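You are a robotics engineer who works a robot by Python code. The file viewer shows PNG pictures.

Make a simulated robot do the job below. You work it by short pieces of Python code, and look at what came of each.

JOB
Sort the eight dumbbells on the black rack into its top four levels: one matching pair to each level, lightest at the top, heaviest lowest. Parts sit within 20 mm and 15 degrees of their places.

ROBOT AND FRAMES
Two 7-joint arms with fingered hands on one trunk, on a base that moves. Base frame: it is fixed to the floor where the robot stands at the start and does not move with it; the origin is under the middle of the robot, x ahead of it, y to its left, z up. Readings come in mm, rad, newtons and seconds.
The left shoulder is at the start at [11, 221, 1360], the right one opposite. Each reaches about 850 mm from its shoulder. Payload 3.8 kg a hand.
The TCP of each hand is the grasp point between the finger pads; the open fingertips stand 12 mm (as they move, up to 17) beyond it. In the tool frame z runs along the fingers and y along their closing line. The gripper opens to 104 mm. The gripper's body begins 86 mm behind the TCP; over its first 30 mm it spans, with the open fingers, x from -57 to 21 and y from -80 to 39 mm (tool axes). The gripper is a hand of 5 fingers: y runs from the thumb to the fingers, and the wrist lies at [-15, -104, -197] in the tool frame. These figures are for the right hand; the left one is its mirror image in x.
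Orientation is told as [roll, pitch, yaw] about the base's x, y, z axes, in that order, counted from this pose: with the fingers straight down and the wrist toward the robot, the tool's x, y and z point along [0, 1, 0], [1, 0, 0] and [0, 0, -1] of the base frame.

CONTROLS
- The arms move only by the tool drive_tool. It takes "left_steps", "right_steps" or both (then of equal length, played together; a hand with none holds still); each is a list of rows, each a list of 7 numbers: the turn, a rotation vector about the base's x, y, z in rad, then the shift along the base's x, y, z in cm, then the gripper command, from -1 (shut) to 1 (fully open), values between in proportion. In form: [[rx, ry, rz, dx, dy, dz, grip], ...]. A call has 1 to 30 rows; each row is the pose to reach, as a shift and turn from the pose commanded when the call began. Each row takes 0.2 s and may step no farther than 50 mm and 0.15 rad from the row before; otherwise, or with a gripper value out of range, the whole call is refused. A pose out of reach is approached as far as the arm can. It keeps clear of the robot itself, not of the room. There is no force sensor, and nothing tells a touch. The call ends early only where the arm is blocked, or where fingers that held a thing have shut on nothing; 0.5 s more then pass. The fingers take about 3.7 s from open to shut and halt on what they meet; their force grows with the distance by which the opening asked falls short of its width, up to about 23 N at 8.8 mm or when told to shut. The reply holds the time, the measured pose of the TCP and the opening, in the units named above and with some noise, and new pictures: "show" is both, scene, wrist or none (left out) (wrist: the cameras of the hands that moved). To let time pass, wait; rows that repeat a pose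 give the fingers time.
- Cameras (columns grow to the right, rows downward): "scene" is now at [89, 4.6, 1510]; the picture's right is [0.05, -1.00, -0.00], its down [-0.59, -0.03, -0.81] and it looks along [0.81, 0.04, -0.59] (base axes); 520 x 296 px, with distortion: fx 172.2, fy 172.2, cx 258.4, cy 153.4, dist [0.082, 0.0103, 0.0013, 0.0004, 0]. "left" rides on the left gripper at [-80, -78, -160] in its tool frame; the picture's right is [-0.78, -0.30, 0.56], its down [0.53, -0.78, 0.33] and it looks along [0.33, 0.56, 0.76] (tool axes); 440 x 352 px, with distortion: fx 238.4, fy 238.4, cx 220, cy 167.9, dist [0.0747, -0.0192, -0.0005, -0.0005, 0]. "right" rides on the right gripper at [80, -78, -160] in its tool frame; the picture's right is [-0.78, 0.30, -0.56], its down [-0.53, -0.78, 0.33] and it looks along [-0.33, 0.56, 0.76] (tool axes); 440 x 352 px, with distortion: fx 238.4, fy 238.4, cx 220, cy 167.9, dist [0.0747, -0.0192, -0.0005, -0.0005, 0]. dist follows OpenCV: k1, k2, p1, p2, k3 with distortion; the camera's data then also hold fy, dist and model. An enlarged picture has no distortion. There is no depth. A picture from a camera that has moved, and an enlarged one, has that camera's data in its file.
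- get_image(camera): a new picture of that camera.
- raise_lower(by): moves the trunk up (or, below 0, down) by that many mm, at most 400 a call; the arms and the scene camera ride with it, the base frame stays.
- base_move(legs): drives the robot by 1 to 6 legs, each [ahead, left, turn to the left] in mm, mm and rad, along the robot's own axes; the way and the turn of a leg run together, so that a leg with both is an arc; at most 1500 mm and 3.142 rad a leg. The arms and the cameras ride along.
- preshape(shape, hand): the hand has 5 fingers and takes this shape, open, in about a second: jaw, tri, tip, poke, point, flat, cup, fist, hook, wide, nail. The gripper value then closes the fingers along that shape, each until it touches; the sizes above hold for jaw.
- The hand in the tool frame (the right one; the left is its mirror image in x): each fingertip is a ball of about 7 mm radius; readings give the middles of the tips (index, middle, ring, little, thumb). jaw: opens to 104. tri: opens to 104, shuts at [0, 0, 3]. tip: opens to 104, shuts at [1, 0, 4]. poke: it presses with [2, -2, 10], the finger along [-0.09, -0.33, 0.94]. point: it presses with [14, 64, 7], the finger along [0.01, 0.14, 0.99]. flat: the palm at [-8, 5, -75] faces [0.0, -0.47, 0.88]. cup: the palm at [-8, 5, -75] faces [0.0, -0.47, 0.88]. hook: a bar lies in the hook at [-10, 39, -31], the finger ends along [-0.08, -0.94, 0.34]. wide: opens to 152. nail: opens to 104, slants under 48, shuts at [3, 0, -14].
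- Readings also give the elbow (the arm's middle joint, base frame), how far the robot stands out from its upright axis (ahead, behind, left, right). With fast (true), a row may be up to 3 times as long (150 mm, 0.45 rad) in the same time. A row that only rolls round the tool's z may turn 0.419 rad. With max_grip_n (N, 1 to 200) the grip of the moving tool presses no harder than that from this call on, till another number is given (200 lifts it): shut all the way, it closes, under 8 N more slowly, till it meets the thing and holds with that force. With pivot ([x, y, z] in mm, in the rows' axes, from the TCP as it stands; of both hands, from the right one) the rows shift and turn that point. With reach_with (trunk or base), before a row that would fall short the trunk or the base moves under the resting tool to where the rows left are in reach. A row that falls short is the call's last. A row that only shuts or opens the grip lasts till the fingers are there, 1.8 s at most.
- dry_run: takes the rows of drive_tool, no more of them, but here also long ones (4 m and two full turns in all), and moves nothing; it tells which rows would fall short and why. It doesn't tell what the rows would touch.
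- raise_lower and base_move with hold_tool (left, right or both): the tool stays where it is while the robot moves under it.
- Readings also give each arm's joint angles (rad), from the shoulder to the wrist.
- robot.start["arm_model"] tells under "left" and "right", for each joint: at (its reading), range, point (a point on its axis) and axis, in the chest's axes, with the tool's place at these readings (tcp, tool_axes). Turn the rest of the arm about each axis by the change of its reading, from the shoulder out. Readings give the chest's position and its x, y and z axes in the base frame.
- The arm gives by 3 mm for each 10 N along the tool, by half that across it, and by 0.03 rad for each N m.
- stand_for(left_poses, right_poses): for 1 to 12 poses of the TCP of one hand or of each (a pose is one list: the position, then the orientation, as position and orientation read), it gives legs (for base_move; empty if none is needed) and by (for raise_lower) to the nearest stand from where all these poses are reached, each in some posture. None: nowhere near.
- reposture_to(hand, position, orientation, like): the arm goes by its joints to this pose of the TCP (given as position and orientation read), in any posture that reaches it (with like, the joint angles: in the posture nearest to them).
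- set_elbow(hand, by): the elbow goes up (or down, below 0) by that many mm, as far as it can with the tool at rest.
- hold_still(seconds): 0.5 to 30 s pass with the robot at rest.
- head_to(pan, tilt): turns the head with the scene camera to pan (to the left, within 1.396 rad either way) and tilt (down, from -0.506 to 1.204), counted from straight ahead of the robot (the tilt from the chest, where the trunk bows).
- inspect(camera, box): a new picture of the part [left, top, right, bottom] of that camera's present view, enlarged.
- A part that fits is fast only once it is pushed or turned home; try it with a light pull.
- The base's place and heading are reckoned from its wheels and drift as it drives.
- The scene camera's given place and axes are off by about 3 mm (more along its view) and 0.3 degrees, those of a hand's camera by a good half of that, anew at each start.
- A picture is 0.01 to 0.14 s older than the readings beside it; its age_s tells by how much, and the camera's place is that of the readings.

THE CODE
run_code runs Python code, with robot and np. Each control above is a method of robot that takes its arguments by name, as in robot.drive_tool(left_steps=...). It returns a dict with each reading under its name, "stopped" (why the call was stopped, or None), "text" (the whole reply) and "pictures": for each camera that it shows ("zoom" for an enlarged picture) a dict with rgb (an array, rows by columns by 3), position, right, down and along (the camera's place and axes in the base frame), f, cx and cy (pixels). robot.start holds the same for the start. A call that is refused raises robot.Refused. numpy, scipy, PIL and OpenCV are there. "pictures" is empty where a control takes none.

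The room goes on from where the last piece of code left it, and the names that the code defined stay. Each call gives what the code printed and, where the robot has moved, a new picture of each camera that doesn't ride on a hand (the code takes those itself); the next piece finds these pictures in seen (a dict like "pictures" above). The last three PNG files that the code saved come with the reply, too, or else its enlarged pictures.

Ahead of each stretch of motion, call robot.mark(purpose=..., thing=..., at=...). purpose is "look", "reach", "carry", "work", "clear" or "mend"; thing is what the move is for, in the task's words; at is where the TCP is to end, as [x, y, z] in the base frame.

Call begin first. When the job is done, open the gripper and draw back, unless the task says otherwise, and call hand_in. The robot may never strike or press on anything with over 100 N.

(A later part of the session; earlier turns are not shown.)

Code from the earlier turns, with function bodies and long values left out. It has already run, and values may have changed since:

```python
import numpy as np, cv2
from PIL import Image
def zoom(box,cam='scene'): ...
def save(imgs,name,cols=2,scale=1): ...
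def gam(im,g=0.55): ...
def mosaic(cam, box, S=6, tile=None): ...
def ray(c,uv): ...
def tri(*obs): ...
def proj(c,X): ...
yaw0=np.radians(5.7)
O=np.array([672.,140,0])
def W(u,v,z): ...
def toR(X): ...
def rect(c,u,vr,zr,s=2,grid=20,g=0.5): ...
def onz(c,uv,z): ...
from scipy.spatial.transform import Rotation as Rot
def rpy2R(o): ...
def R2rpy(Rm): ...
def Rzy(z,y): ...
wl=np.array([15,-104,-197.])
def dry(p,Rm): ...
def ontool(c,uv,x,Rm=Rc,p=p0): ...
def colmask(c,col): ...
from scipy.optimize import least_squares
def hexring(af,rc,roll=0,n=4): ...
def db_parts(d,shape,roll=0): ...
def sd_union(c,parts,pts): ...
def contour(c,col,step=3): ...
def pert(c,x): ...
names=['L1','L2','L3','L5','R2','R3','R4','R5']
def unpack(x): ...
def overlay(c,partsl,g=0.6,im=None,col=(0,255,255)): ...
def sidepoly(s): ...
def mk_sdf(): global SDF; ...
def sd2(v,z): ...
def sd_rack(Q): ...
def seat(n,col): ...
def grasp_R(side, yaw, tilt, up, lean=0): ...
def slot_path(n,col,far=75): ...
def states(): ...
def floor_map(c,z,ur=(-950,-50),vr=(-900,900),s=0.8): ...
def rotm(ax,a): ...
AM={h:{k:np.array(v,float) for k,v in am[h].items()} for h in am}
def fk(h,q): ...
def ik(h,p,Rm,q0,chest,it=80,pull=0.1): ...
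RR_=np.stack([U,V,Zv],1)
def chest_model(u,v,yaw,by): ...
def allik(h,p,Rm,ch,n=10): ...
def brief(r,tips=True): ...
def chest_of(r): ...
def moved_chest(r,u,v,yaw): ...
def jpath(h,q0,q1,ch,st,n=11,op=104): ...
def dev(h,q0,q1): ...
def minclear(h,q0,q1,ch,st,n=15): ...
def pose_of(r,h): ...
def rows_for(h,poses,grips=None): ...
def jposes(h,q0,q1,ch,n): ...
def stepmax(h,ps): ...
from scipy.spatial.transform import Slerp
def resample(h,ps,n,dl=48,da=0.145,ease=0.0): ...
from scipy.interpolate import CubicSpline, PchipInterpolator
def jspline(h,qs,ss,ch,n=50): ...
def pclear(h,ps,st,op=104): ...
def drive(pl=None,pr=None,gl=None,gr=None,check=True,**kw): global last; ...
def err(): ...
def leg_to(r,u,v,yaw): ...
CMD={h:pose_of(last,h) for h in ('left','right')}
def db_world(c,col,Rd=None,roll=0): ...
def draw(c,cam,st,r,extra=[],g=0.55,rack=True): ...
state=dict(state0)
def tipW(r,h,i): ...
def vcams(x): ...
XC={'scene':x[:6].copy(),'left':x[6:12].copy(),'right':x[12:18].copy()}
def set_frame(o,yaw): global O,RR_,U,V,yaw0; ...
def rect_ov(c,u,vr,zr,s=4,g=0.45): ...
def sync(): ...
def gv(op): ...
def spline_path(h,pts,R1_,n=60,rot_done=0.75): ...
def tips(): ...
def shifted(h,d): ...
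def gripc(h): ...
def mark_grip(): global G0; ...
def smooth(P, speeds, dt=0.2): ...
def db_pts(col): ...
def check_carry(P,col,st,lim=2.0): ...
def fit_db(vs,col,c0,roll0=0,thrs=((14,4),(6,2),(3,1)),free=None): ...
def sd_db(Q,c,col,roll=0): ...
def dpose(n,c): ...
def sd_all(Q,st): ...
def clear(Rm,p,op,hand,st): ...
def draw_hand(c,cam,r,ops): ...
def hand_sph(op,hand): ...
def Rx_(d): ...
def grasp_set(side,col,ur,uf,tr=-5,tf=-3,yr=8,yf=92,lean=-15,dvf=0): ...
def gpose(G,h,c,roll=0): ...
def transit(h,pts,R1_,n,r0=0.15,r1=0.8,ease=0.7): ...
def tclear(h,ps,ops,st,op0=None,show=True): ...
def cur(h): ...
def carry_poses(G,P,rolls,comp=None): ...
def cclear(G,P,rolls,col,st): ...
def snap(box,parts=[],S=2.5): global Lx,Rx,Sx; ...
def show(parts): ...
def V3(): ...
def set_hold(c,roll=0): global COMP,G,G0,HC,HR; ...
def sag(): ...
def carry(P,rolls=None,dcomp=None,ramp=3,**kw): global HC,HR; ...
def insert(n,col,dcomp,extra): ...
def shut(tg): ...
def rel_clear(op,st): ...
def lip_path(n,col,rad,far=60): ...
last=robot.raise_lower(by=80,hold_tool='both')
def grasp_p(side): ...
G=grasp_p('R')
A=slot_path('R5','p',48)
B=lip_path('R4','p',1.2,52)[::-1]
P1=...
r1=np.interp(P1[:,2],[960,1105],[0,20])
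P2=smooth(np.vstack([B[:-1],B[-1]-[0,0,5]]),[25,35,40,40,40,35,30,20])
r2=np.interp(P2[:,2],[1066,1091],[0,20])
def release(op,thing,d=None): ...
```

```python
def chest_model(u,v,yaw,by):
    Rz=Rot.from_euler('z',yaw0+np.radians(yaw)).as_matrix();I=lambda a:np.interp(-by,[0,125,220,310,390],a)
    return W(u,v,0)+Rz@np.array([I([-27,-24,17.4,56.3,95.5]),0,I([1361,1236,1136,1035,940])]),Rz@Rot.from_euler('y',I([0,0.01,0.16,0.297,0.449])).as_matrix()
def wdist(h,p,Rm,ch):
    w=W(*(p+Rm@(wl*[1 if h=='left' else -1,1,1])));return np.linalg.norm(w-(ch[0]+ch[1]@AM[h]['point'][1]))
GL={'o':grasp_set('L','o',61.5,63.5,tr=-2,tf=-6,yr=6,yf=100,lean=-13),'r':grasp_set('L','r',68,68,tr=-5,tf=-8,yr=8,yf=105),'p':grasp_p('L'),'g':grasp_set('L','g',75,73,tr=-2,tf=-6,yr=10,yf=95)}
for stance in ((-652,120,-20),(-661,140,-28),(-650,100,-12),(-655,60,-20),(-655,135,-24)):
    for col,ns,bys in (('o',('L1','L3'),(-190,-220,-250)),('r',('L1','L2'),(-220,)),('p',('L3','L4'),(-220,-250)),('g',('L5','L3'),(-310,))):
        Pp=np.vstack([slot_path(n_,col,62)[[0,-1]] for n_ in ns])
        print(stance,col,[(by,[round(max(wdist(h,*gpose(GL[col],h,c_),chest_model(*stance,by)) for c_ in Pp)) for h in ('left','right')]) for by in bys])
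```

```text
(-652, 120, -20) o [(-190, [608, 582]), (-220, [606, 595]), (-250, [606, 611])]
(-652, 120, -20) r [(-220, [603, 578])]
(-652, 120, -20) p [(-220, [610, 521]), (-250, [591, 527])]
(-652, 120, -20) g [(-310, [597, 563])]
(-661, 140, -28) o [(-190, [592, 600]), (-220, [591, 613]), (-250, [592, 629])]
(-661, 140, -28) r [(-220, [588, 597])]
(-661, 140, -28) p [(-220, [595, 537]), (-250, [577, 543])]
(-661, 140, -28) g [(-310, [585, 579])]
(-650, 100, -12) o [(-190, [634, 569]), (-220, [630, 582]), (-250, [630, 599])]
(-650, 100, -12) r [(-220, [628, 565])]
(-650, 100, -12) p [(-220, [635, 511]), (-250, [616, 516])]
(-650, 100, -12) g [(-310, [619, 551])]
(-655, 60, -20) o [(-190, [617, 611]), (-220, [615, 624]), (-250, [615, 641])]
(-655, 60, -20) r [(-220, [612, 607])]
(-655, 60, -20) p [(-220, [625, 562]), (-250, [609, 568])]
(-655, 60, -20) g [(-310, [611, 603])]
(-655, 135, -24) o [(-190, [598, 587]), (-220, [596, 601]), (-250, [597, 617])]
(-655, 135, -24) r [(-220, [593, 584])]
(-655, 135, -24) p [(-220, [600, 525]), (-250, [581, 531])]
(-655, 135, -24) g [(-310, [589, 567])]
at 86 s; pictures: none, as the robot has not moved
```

```python
STL=(-655,135,-24)
ch0=chest_of(last);ch1=moved_chest(last,*STL)
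G=GL['p']
qLt,e1,_,_=ik('left',W(60,285,1097),RR_@G['left'][1],last['right_joint angles'],ch1,pull=0.03)
qRt,e2,_,_=ik('right',W(-165,125,1097),RR_@G['right'][1],last['left_joint angles'],ch1,pull=0.0)
print(qLt,e1,qRt,e2)
def fkw(h,q,ch): p,Rm,_,_=fk(h,q);return ch[1]@p+ch[0],ch[1]@Rm
def key_path(h,keys,ts,n):
    ks=[CMD[h]]+keys;f=PchipInterpolator(ts,np.array([k[0] for k in ks]));sl=Slerp(ts,Rot.from_matrix([k[1] for k in ks]))
    t=np.linspace(0,1,n+1)[1:];t=0.7*t+0.3*(3*t**2-2*t**3)
    return [(f(min(k,1)),sl(min(k,1)).as_matrix()) for k in t]
qL0=np.array(last['left_joint angles']);qR0=np.array(last['right_joint angles'])
mixL=lambda s:fkw('left',qL0*(1-s)+qLt*s,ch0);mixR=lambda s:fkw('right',qR0*(1-s)+qRt*s,ch0)
for s in (0.25,0.5,0.75,1): print(s,toR(mixL(s)[0]),toR(mixR(s)[0]))
p,_=cur('left')
kl=[(W(*(p+[-42,0,-3])),CMD['left'][1]),(W(-140,-75,1085),mixL(0.25)[1]),(W(-140,50,1105),mixL(0.5)[1]),(W(-148,185,1108),mixL(0.75)[1]),mixL(1)]
p,_=cur('right')
kr=[(W(*(p+[-6,-62,0])),CMD['right'][1]),(W(0,-262,1075),mixR(0.22)[1]),(W(-135,-240,1090),mixR(0.5)[1]),(W(-205,-90,1097),mixR(0.76)[1]),mixR(1)]
pl=key_path('left',kl,[0,0.16,0.37,0.58,0.79,1],30);pr=key_path('right',kr,[0,0.16,0.35,0.58,0.8,1],30)
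tclear('left',pl,101,state);tclear('right',pr,96,state)
print(robot.dry_run(left_steps=rows_for('left',pl),right_steps=rows_for('right',pr))['text'][:300])
for h,ps in (('left',pl),('right',pr)):
    q=last[h+'_joint angles']
    for i,(p,Rm) in enumerate(ps):
        q,e,m,el=ik(h,p,Rm,q,ch0,it=30,pull=0.01)
        if i%4==1: print(h,i,q,round(e),toR(el).round())
```

```text
[ 1.05  1.26 -0.54  1.16  0.33  1.22  1.46] 1.4642668833246565e-13 [ 2.36  0.02 -1.42  1.94 -2.14  1.55  1.37] 2.0890254658784562e-13
0.25 [-82.24 -50.36 971.62] [ -89.82    0.25 1070.55]
0.5 [-112.37   30.85  958.87] [-204.22   73.55 1028.88]
0.75 [-135.35  185.93 1014.37] [-231.79  109.04 1023.01]
1 [-216.13  410.3  1097.01] [-266.29  138.82 1097.  ]
left [34.79  0.18] 4/i1 7/i1 9/i2 12 14 17 23 21 19 20 34 45 45 44 49 36 25 27 31 21 15 14 14 22 48 81 118 154 192 227
right [35.9   0.16] 5/i2 9/i2 14 20 29 38 45 49 54 60 58 57 56 51 48 47 46 43 31 23 27 39 54 71 88 105 114 130 131 133
right hand would fall short: row 27, 28, 29, 30 (row 27: the arm would meet the robot's body; short by 18.0 mm and 0.07 rad; the last pose is in reach with the trunk moved by 50.0 mm; with reach_with the robot looks for a place from which the rows are in reach)
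left fingertips at the last pose, as n
left 1 [ 2.33  0.17 -1.56  2.01 -2.22  1.46  1.41] 0 [-374.  155. 1155.]
left 5 [ 2.38  0.19 -1.55  2.08 -2.13  1.48  1.48] 0 [-383.  158. 1168.]
left 9 [ 2.29  0.35 -1.3   1.87 -1.57  1.48  1.49] 0 [-398.  201. 1149.]
left 13 [ 2.15  0.56 -1.16  1.61 -1.1   1.49  1.49] 0 [-425.  254. 1110.]
left 17 [ 1.96  0.77 -1.07  1.4  -0.69  1.46  1.54] 0 [-464.  295. 1060.]
left 21 [ 1.69  1.   -0.96  1.37 -0.32  1.28  1.57] 0 [-524.  324. 1010.]
left 25 [ 1.39  1.2  -0.83  1.33  0.08  1.19  1.45] 0 [-590.  335.  985.]
left 29 [ 1.18  1.31 -0.75  1.16  0.43  1.24  1.4 ] 0 [-627.  335.  981.]
right 1 [ 1.16  0.93 -0.68  1.34  0.21  0.9   1.26] 0 [-235. -525.  920.]
right 5 [ 1.14  1.01 -0.66  1.31  0.22  1.01  1.29] 0 [-245. -544.  930.]
right 9 [ 1.39  1.02 -0.74  1.12 -0.06  1.52  1.31] 0 [-228. -538.  965.]
right 13 [ 1.56  1.11 -0.78  1.37 -0.31  1.71  1.15] 0 [-235. -556.  999.]
right 17 [ 1.76  1.2  -0.79  1.78 -0.58  1.71  1.04] 0 [-250. -575. 1033.]
right 21 [ 2.05  0.95 -0.93  2.08 -1.03  1.57  1.12] 0 [-212. -517. 1077.]
right 25 [ 2.31  0.54 -1.21  2.18 -1.59  1.47  1.32] 0 [-197. -407. 1149.]
right 29 [ 2.48  0.03 -1.49  1.94 -2.06  1.46  1.42] 0 [-243. -269. 1194.]
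at 86 s; pictures: scene
```

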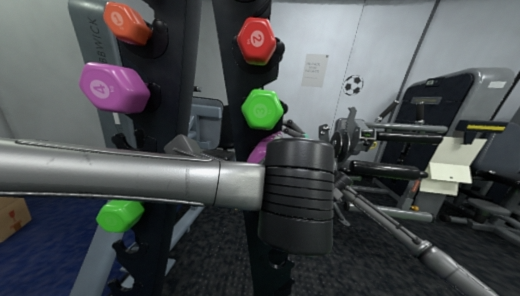

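```python
p,_=cur('left')
kl=[(W(*(p+[-42,0,-3])),CMD['left'][1]),(W(-140,-70,1050),mixL(0.2)[1]),(W(-140,75,1050),mixL(0.4)[1]),(W(-160,240,1065),mixL(0.6)[1]),(mixL(1)[0],mixL(0.8)[1])]
p,_=cur('right')
kr=[(W(*(p+[-6,-62,0])),CMD['right'][1]),(W(5,-262,1062),mixR(0.18)[1]),(W(-115,-255,1060),mixR(0.4)[1]),(W(-190,-160,1060),mixR(0.6)[1]),(W(-205,-30,1060),mixR(0.8)[1])]
pl=key_path('left',kl,[0,0.14,0.36,0.59,0.81,1],30);pr=key_path('right',kr,[0,0.14,0.34,0.58,0.8,1],30)
assert min(tclear('left',pl,101,state),tclear('right',pr,96,state))>3
robot.mark(purpose='clear',thing='the purple 4 kg dumbbell, fourth level right',at=list(pr[-1][0]))
drive(pl,pr);brief(last,False);err()
```

```text
left [28.8   0.14] 3/i1 6/i1 9/i2 12 15 20 22 19 21 33 40 43 47 55 61 55 45 43 42 42 39 37 40 60 82 105 129 157 182 208
right [23.13  0.12] 5/i2 10/itip 16 25 35 43 49 50 53 56 53 51 51 51 49 51 59 56 42 23 9/ttip 9/ttip 18 26 34 41 48 58 69 78
Traceback (most recent call last):
  File "code72", line 9, in <module>
    drive(pl,pr);brief(last,False);err()
    ~~~~~^^^^^^^
  File "code31", line 9, in drive
    if not t.startswith('every row is in reach'): raise RuntimeError(t)
                                                  ^^^^^^^^^^^^^^^^^^^^^
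RuntimeError: left hand would fall short: row 29, 30 (row 29: joint 6 at its end (1 is at the shoulder); short by 20.0 mm and 0.052 rad; no clear posture reaches the last pose from here; it does with the base 100.0 mm ahead and 0.0 to the left; it does with the tool turned by [0.297, 0.052, 0.436] rad about the base axes; with reach_with the robot looks for a place from which the rows are in reach)
left fingertips at the last pose, as now bent (base frame): [[440.0, 494.0, 1142.0], [454.0, 503.0, 1148.0], [464.0, 516.0, 1155.0], [464.0, 538.0, 1162.0], [440.0, 553.0, 1043.0]]
right fingertips at the last pose, as now bent (base frame): [[478.0, 83.0, 1010.0], [465.0, 94.0, 1014.0], [450.0, 101.0, 1019.0], [430.0, 96.0, 1031.0], [521.0, 99.0, 1109.0]]
at 86 s; pictures: scene
```

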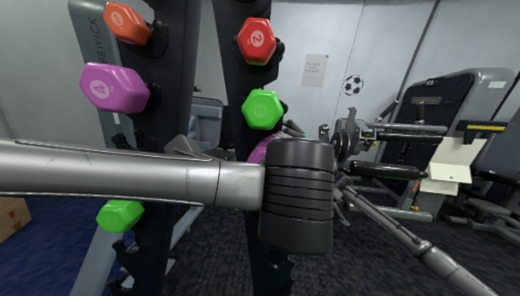

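```python
p,_=cur('left')
kl=[(W(*(p+[-42,0,-3])),CMD['left'][1]),(W(-140,-70,1050),mixL(0.2)[1]),(W(-140,65,1050),mixL(0.41)[1]),(W(-165,215,1060),mixL(0.62)[1]),(W(-250,365,1080),mixL(0.84)[1])]
p,_=cur('right')
kr=[(W(*(p+[-6,-62,0])),CMD['right'][1]),(W(0,-266,1062),mixR(0.18)[1]),(W(-130,-262,1060),mixR(0.4)[1]),(W(-210,-165,1060),mixR(0.6)[1]),(W(-215,-30,1060),mixR(0.8)[1])]
pl=key_path('left',kl,[0,0.14,0.35,0.58,0.8,1],30);pr=key_path('right',kr,[0,0.14,0.34,0.58,0.8,1],30)
assert min(tclear('left',pl,101,state),tclear('right',pr,96,state))>3
drive(pl,pr);brief(last,False);err()
robot.mark(purpose='look',thing='the floor around the base',at=list(last['right_position']))
last=robot.head_to(pan=0.3,tilt=1.1)
MF3=mosaic('scene',[60,40,460,260],S=3.5)
Image.fromarray(gam(MF3['rgb'],0.6)).save('a.png')
Image.fromarray(floor_map(pert(MF3,XC['scene']),60,(-750,-50))).save('b.png')
La=robot.get_image(camera='left')['pictures']['left'];Ra=robot.get_image(camera='right')['pictures']['right'];save([gam(La['rgb'],0.7),gam(Ra['rgb'],0.7)],'c.png',scale=1.6)
```

```text
left [26.27  0.14] 3/i1 6/i1 9/i2 12 15 21 22 20 23 36 41 44 48 53 62 52 44 41 41 42 38 37 38 54 73 93 111 131 152 173
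right [24.1   0.12] 5/i2 10/itip 16 24 34 43 49 51 55 58 56 56 58 56 56 61 70 63 49 36 30 30 39 46 51 57 62 66 75 82
t 93.7 stopped None
left [-248.3   364.98 1078.  ] op 100.9 q [1.257, 1.211, -0.579, 1.056, -0.061, 1.573, 1.58]
right [-215.93  -30.24 1061.9 ] op 95.5 q [2.021, 0.611, -1.014, 2.178, -1.501, 1.576, 1.278]
chest [144.7, -92.3, 1036.3] [0.8592, 0.4197, -0.2926] base [95.0, -117.3, 0.454] [-119.0, 337.0] [580.0, 366.0, 666.0, 433.0]
left joints allow a turn about the tool's z of [0.524, -2.094]
right joints allow a turn about the tool's z of [1.571, -0.873]
left read-cmd [ 1.7  -0.02 -2.  ] rot(mrad) [ 1. -5. -3.]
right read-cmd [-0.93 -0.24  1.9 ] rot(mrad) [-3. -0. -2.]
at 95 s; pictures: scene, a.png, b.png, c.png
```

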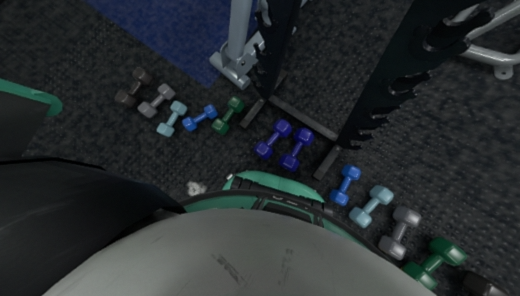

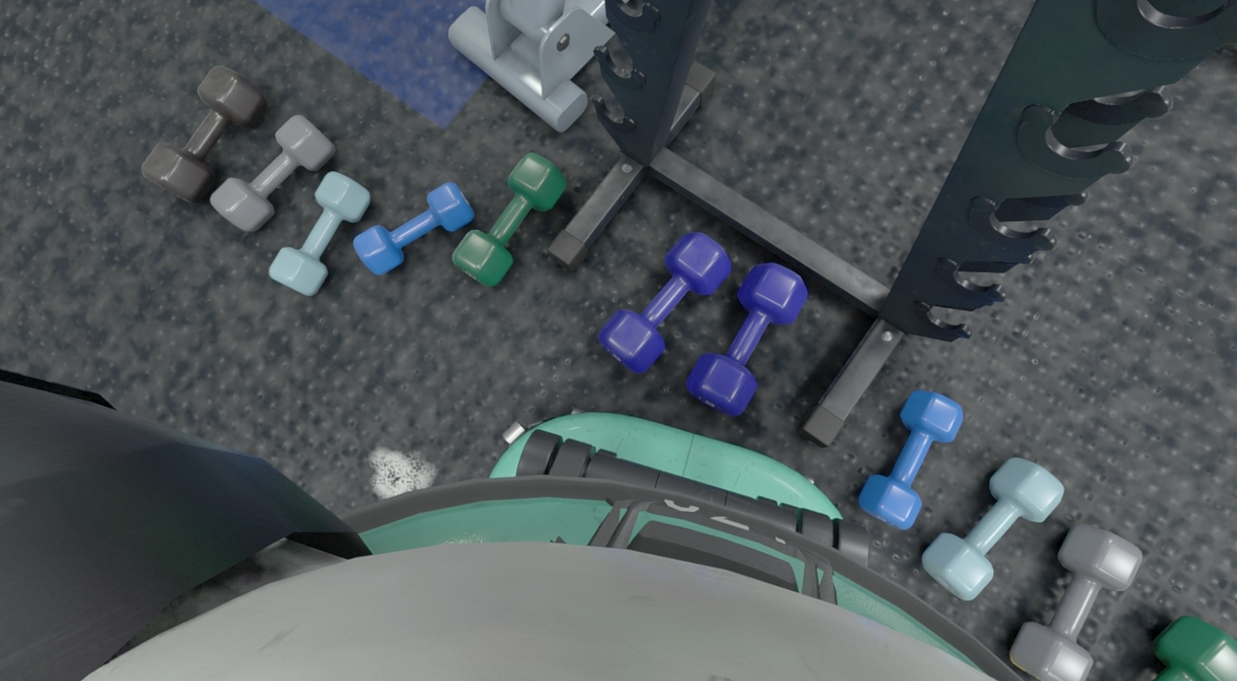

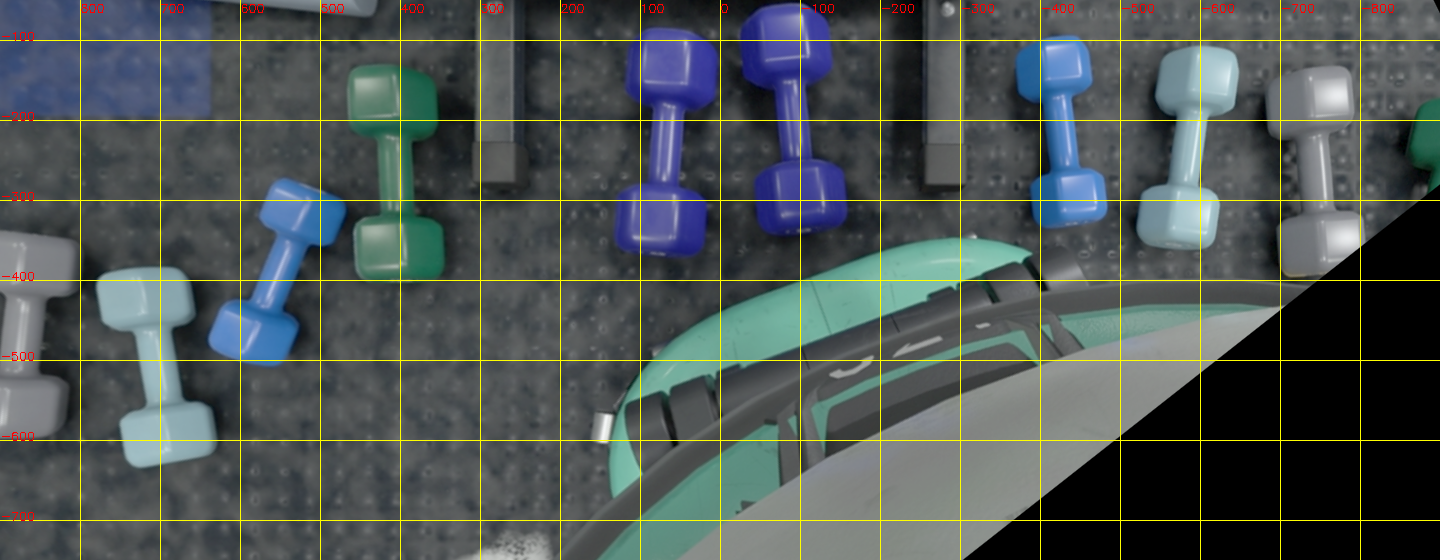

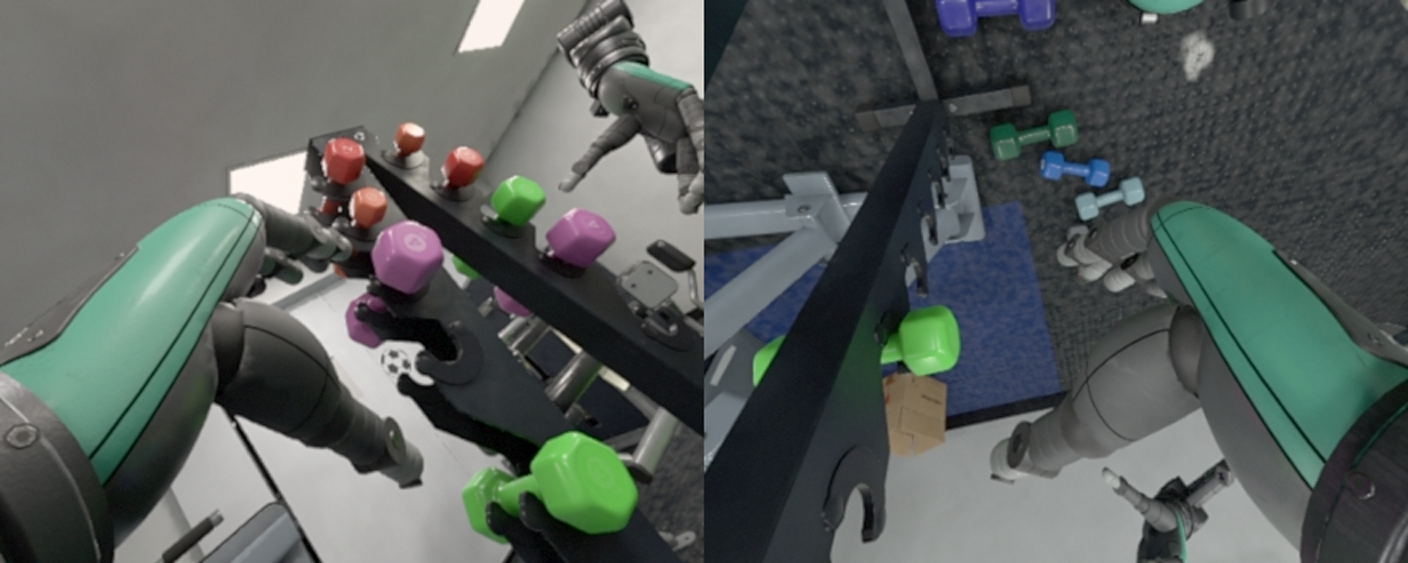

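```python
za=zoom([215,160,302,209]);zb=zoom([250,0,360,88],'right');zc=zoom([270,165,357,214])
save([gam(za['rgb'],0.5),gam(zb['rgb'],0.5),gam(zc['rgb'],0.5)],'a.png',scale=1.9)
```

```text
at 95 s; pictures: a.png
```

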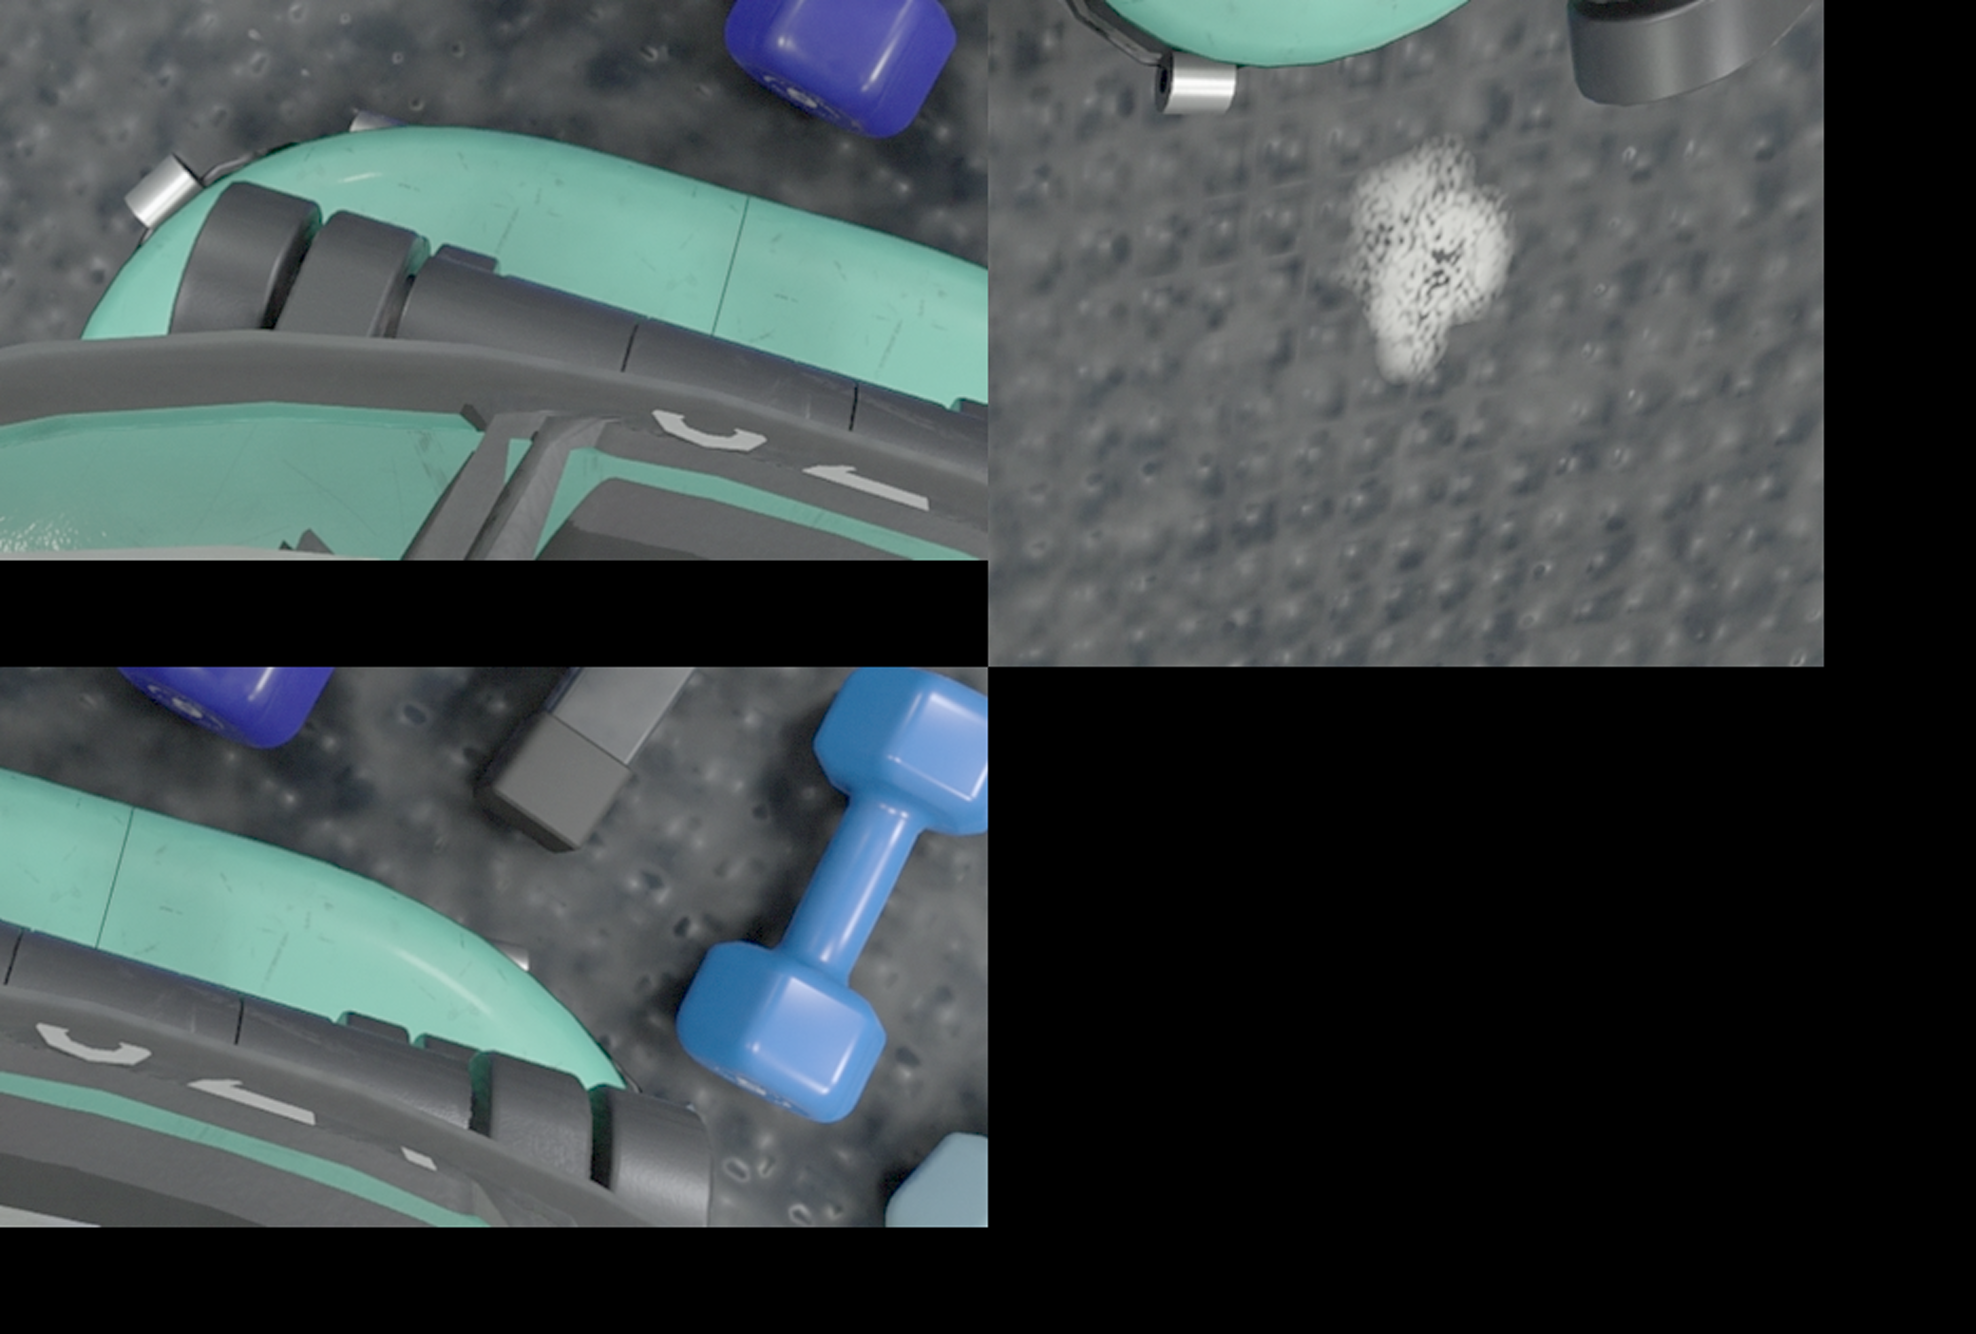

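```python
bx,by_,bh=last['robot x, y, heading']
def toB(X): d=np.array(X)-[bx,by_,0];return np.array([np.cos(bh)*d[0]+np.sin(bh)*d[1],-np.sin(bh)*d[0]+np.cos(bh)*d[1],d[2]])
ca,cb=pert(za,XC['scene']),pert(zb,XC['right'])
X,e=tri((ca,(163/1.9,191/1.9)),(cb,((1198-988)/1.9,85/1.9)));print('roller',toB(X),e)
X,e=tri((ca,(125/1.9,200/1.9)),(cb,((1230-988)/1.9,112/1.9)));print('roller corner',toB(X),e)
print([toB(onz(ca,np.array(uv)/1.9,60)) for uv in ((175,155),(125,200),(358,113))])
for z in (120,180,240,300):
    print(z,[toB(onz(ca,np.array(uv)/1.9,z))[:2].round().tolist() for uv in ((748,197),(560,142),(420,126),(290,146),(200,190),(140,243),(83,338))],[toB(onz(cb,(np.array(uv)-[988,0])/1.9,z))[:2].round().tolist() for uv in ((1280,67),(1380,47),(1465,3))])
```

```text
roller [157.83 288.3  126.33] [0.59 0.59]
roller corner [148.49 303.23 137.46] [1.09 1.09]
[array([177.11, 305.47,  60.  ]), array([146.03, 324.64,  60.  ]), array([226.99, 214.54,  60.  ])]
120 [[238.0, 0.0], [238.0, 99.0], [226.0, 170.0], [198.0, 233.0], [163.0, 271.0], [129.0, 293.0], [75.0, 306.0]] [[116.0, 305.0], [67.0, 322.0], [22.0, 324.0]]
180 [[234.0, 1.0], [234.0, 94.0], [223.0, 161.0], [196.0, 220.0], [164.0, 256.0], [131.0, 276.0], [81.0, 289.0]] [[131.0, 279.0], [85.0, 295.0], [43.0, 298.0]]
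240 [[230.0, 2.0], [230.0, 89.0], [220.0, 152.0], [195.0, 207.0], [164.0, 241.0], [134.0, 260.0], [86.0, 272.0]] [[147.0, 254.0], [103.0, 269.0], [64.0, 271.0]]
300 [[226.0, 4.0], [226.0, 84.0], [216.0, 143.0], [193.0, 194.0], [165.0, 226.0], [136.0, 243.0], [92.0, 254.0]] [[162.0, 228.0], [121.0, 242.0], [84.0, 244.0]]
at 95 s; pictures: none, as the robot has not moved
```

```python
ol=np.array([(232,0),(232,90),(224,155),(222,208),(205,245),(180,290),(150,308),(120,295),(85,277),(0,280),(-100,270)],float)
ol=np.vstack([ol[:-1]*(1-k)+ol[1:]*k for k in np.linspace(0,1,8)]);ol=np.vstack([ol,ol*[1,-1]])
boxes=[(-368,-100,18,130),(-340,-100,-158,-42),(-400,-130,345,457),(-508,-400,528,640),(-335,-100,-482,-388),(-280,0,243,310),(-285,0,-305,-255)]
def floor_clear(u,v,yaw):
    a=np.radians(yaw);Q=ol@np.array([[np.cos(a),np.sin(a)],[-np.sin(a),np.cos(a)]])+[u,v]
    return min(np.hypot(np.maximum(np.maximum(b[0]+8-Q[:,0],Q[:,0]-b[1]),0),np.maximum(np.maximum(b[2]+8-Q[:,1],Q[:,1]-b[3]+8),0)).min()-8 for b in boxes)
cb_=toR([bx,by_,0]);print(cb_,floor_clear(cb_[0],cb_[1],np.degrees(bh-yaw0)))
Pp=np.vstack([slot_path(n_,'o',62)[[0,-1]] for n_ in ('L1','L3')]);out=[]
for yaw in (-12,-16,-20,-24,-28,-32):
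    for v in range(40,150,10):
        u=-620
        while floor_clear(u,v,yaw)<20:u-=2
        rr=[round(max(wdist(h,*gpose(GL['o'],h,c_),chest_model(u,v,yaw,-210)) for c_ in Pp)) for h in ('left','right')];out.append((max(rr),u,v,yaw,rr))
for o in sorted(out)[:12]:print(o)
print(sorted(out,key=lambda o:o[4][0])[:8])
```

```text
[-625.03 -195.08    0.  ] 19.457016375037885
(604, -646, 80, -20, [604, 604])
(607, -650, 100, -24, [594, 607])
(608, -650, 120, -28, [582, 608])
(609, -652, 90, -20, [609, 603])
(612, -650, 70, -20, [609, 612])
(613, -652, 90, -24, [597, 613])
(613, -642, 70, -16, [613, 597])
(614, -644, 80, -16, [614, 593])
(615, -654, 110, -28, [586, 615])
(616, -654, 130, -32, [575, 616])
(617, -644, 60, -16, [617, 603])
(618, -672, 110, -24, [615, 618])
[(616, -654, 130, -32, [575, 616]), (623, -658, 120, -32, [579, 623]), (608, -650, 120, -28, [582, 608]), (620, -664, 140, -32, [583, 620]), (615, -654, 110, -28, [586, 615]), (631, -664, 110, -32, [586, 631]), (622, -658, 100, -28, [591, 622]), (640, -670, 100, -32, [593, 640])]
at 95 s; pictures: none, as the robot has not moved
```

```python
STL=(-653,107,-26);lg=leg_to(last,*STL);print(lg)
mn=[]
for s in np.linspace(0,1,15):
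    th=lg[2]*s;k=np.sin(th/2)/(th/2) if s else 1;d=Rot.from_euler('z',bh+th/2).apply([lg[0]*s*k,lg[1]*s*k,0]);b=np.array([bx,by_,0])+d;bR=toR(b)
    Rz=Rot.from_euler('z',th).as_matrix();o=[floor_clear(bR[0],bR[1],np.degrees(bh+th-yaw0))]
    for h in CMD:
        p,Rm=pose_of(last,h);p=toR(b+Rz@(p-[bx,by_,0]));o.append(clear(RR_.T@Rz@Rm,p,100,h,state)[0])
        if s==1:print(h,p)
    mn.append(o)
mn=np.array(mn);print(mn.T.round())
assert mn[:,0].min()>17 and mn[:,1:].min()>25
robot.mark(purpose='reach',thing='the purple 4 kg dumbbell on the left',at=list(W(*gpose(GL['p'],'left',seat('L3','p'))[0])))
last=robot.base_move(legs=[lg]);brief(last,False);print(W(STL[0],STL[1],0),yaw0+np.radians(STL[2]))
MF4=mosaic('scene',[130,80,420,230],S=4);Image.fromarray(floor_map(pert(MF4,XC['scene']),60,(-750,-50))).save('b.png')
```

```text
[-44.63336912165414, 308.50430712708084, -0.8048679518742972]
left [  11.81  223.71 1078.1 ]
right [-250.48  -73.74 1061.6 ]
[[ 19.  42.  64.  72.  73.  70.  68.  66.  62.  55.  48.  42.  36.  29.  23.]
 [184. 181. 178. 169. 156. 143. 131. 119. 106.  91.  78.  65.  50.  37.  19.]
 [ 86.  88.  87.  85.  87.  85.  84.  87.  90.  93.  97. 100. 104. 109. 113.]]
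Traceback (most recent call last):
  File "code77", line 12, in <module>
    assert mn[:,0].min()>17 and mn[:,1:].min()>25
           ^^^^^^^^^^^^^^^^^^^^^^^^^^^^^^^^^^^^^^
AssertionError
at 95 s; pictures: none, as the robot has not moved
```

```python
ch0=chest_of(last);ch1=moved_chest(last,*STL)
q,e,_,_=ik('left',W(50,262,1085),RR_@GL['p']['left'][1],last['left_joint angles'],ch1,pull=0.0);print(q,e)
pl=key_path('left',[fkw('left',q,ch0)],[0,1],6)
assert tclear('left',pl,101,state)>30
robot.mark(purpose='reach',thing='the purple 4 kg dumbbell on the left',at=list(W(*gpose(GL['p'],'left',seat('L3','p'))[0])))
drive(pl)
def arc_check(lg):
    bx,by_,bh=last['robot x, y, heading'];mn=[]
    for s in np.linspace(0,1,15):
        th=lg[2]*s;k=np.sin(th/2)/(th/2) if th else 1;d=Rot.from_euler('z',bh+th/2).apply([lg[0]*s*k,lg[1]*s*k,0]);b=np.array([bx,by_,0])+d;bR=toR(b)
        Rz=Rot.from_euler('z',th).as_matrix();o=[floor_clear(bR[0],bR[1],np.degrees(bh+th-yaw0))]
        for h in CMD:
            p,Rm=pose_of(last,h);p=toR(b+Rz@(p-[bx,by_,0]));o.append(clear(RR_.T@Rz@Rm,p,100,h,state)[0])
        mn.append(o)
    mn=np.array(mn);print(mn.T.round());return mn
lg=leg_to(last,*STL);mn=arc_check(lg)
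assert mn[:,0].min()>17 and mn[:,1:].min()>25
last=robot.base_move(legs=[lg]);brief(last,False);print(W(STL[0],STL[1],0),yaw0+np.radians(STL[2]))
MF4=mosaic('scene',[130,80,420,230],S=4);Image.fromarray(floor_map(pert(MF4,XC['scene']),60,(-750,-50))).save('b.png')
```

```text
[ 0.81  1.39 -0.43  1.23  0.48  1.25  1.37] 2.3120764918608486e-13
left [10.25  0.09] 188 199 211 225 238 247
[[ 19.  42.  64.  72.  73.  70.  68.  66.  62.  55.  48.  42.  36.  29.  23.]
 [248. 246. 242. 229. 216. 201. 183. 166. 150. 135. 121. 109.  89.  71.  54.]
 [ 86.  87.  86.  85.  87.  85.  84.  87.  90.  93.  97. 100. 104. 109. 113.]]
t 99.9 stopped None
left [  49.76  268.45 1081.3 ] op 100.9 q [0.827, 1.374, -0.445, 1.222, 0.463, 1.264, 1.368]
right [-249.06  -67.73 1060.2 ] op 95.5 q [2.021, 0.611, -1.014, 2.178, -1.501, 1.576, 1.278]
chest [87.3, 165.2, 1035.8] [0.8998, -0.3237, -0.2926] base [36.6, 184.1, -0.348] [-119.0, 338.0] [599.0, 365.0, 680.0, 433.0]
[ 36.14 180.31   0.  ] -0.3508679518742971
at 100 s; pictures: scene, b.png
```

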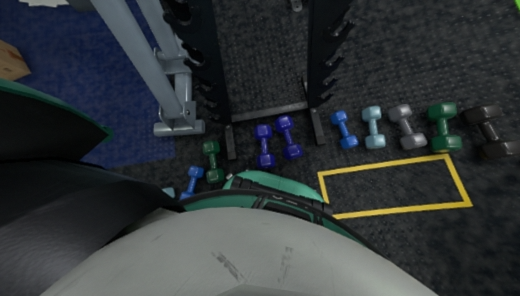

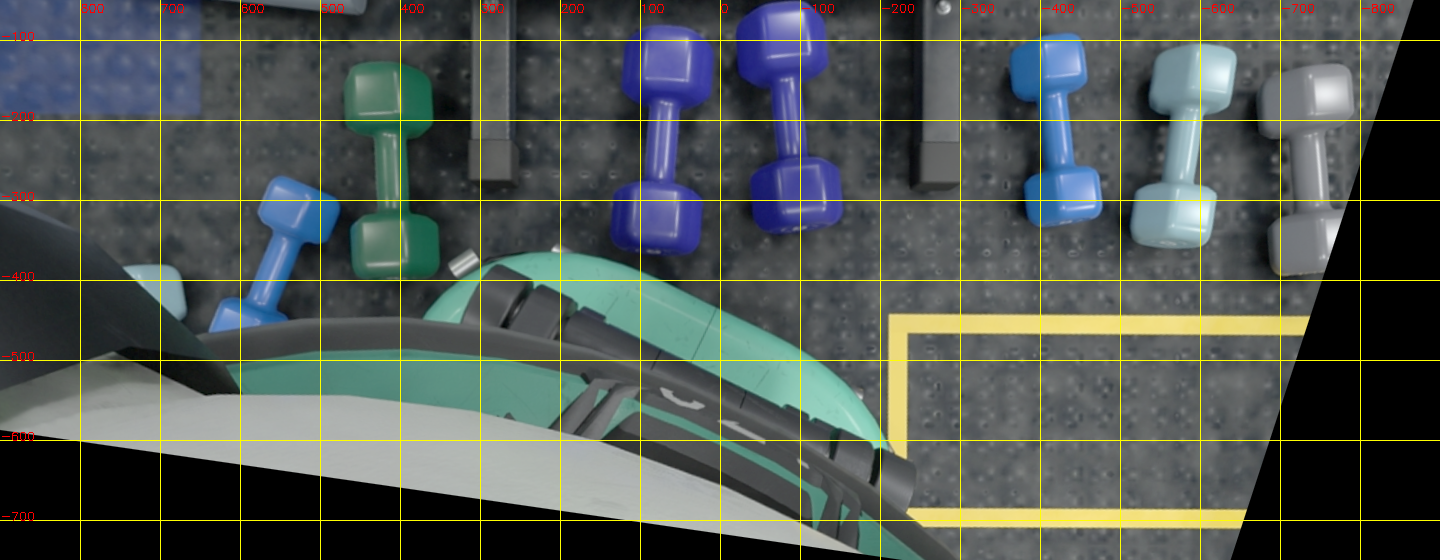

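```python
last=robot.raise_lower(by=90)
last=robot.head_to(pan=0.42,tilt=0.05);brief(last,False);sync()
S2=mosaic('scene',[170,55,370,290],S=6);L2=mosaic('left',[120,0,440,352],S=2.5);R2=mosaic('right',[0,0,330,352],S=2.5);rd2=last
def register(vs,st,thrs=((16,4),(6,2),(3,1))):
    data=[]
    for c,cam in vs:
        cc=pert(c,XC[cam]);hh,ww=c['rgb'].shape[:2]
        for n,col in st.items():
            Pw=db_world(seat(n,col),col)
            if min(((P-cc['position'])@cc['along']).min() for P in Pw)<30: continue
            p=contour(c,col);p=p[(p[:,0]>4)&(p[:,1]>6)&(p[:,0]<ww-5)&(p[:,1]<hh-6)]
            if len(p): data.append((cc,Pw,p,cam,n))
    x=np.zeros(4)
    def tf(Pw,x): Rz=Rot.from_euler('z',x[3]/1000).as_matrix();return [(P-O)@Rz.T+O+RR_@x[:3] for P in Pw]
    for thr,fs in thrs:
        sel=[(cc,Pw,p[np.abs(sd_union(cc,tf(Pw,x),p))<thr]) for cc,Pw,p,_,_ in data];sel=[s for s in sel if len(s[2])>5]
        def res(x):
            s=np.concatenate([sd_union(cc,tf(Pw,x),p) for cc,Pw,p in sel]);return np.r_[np.sign(s)*fs*np.sqrt(np.log1p((s/fs)**2)),x/10]
        sol=least_squares(res,x,max_nfev=20);x=sol.x
    print([v[1] for v in vs],x,'n',sum(len(s[2]) for s in sel),'rms',round(np.sqrt(2*sol.cost/sum(len(s[2]) for s in sel)),2));return x
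stL={n:state[n] for n in names[:4]}
for vs in ([(S2,'scene')],[(L2,'left')],[(R2,'right')],[(S2,'scene'),(R2,'right')]): register(vs,stL)
xr=register([(S2,'scene'),(L2,'left'),(R2,'right')],stL)
Oold,yold=O.copy(),yaw0
set_frame(O+RR_@[xr[0],xr[1],0],yaw0+xr[3]/1000)
Image.fromarray(draw(S2,'scene',state,last)).save('a.png');save([draw(L2,'left',stL,last),draw(R2,'right',state,last)],'b.png',scale=1.2)
```

```text
t 103.3 stopped None
left [  50.35  268.29 1171.9 ] op 100.9 q [0.855, 1.136, -0.374, 1.03, 0.148, 1.278, 1.503]
right [-249.41  -68.2  1151.6 ] op 95.5 q [1.775, 0.583, -0.99, 2.105, -1.602, 1.597, 1.178]
chest [51.5, 177.8, 1134.6] [0.9288, -0.3336, -0.1615] base [36.5, 183.9, -0.348] [-209.0, 248.0] [598.0, 365.0, 680.0, 429.0]
['scene'] [ 1.91  2.81 -1.18  2.15] n 519 rms 0.72
['left'] [1.07 3.01 0.15 0.85] n 381 rms 0.85
['right'] [ -4.88  -3.57  -2.07 -35.74] n 160 rms 0.88
['scene', 'right'] [ 2.32  2.77 -1.26  1.42] n 641 rms 0.78
['scene', 'left', 'right'] [ 2.03  3.08 -0.63  6.61] n 988 rms 0.93
at 103 s; pictures: scene, a.png, b.png
```

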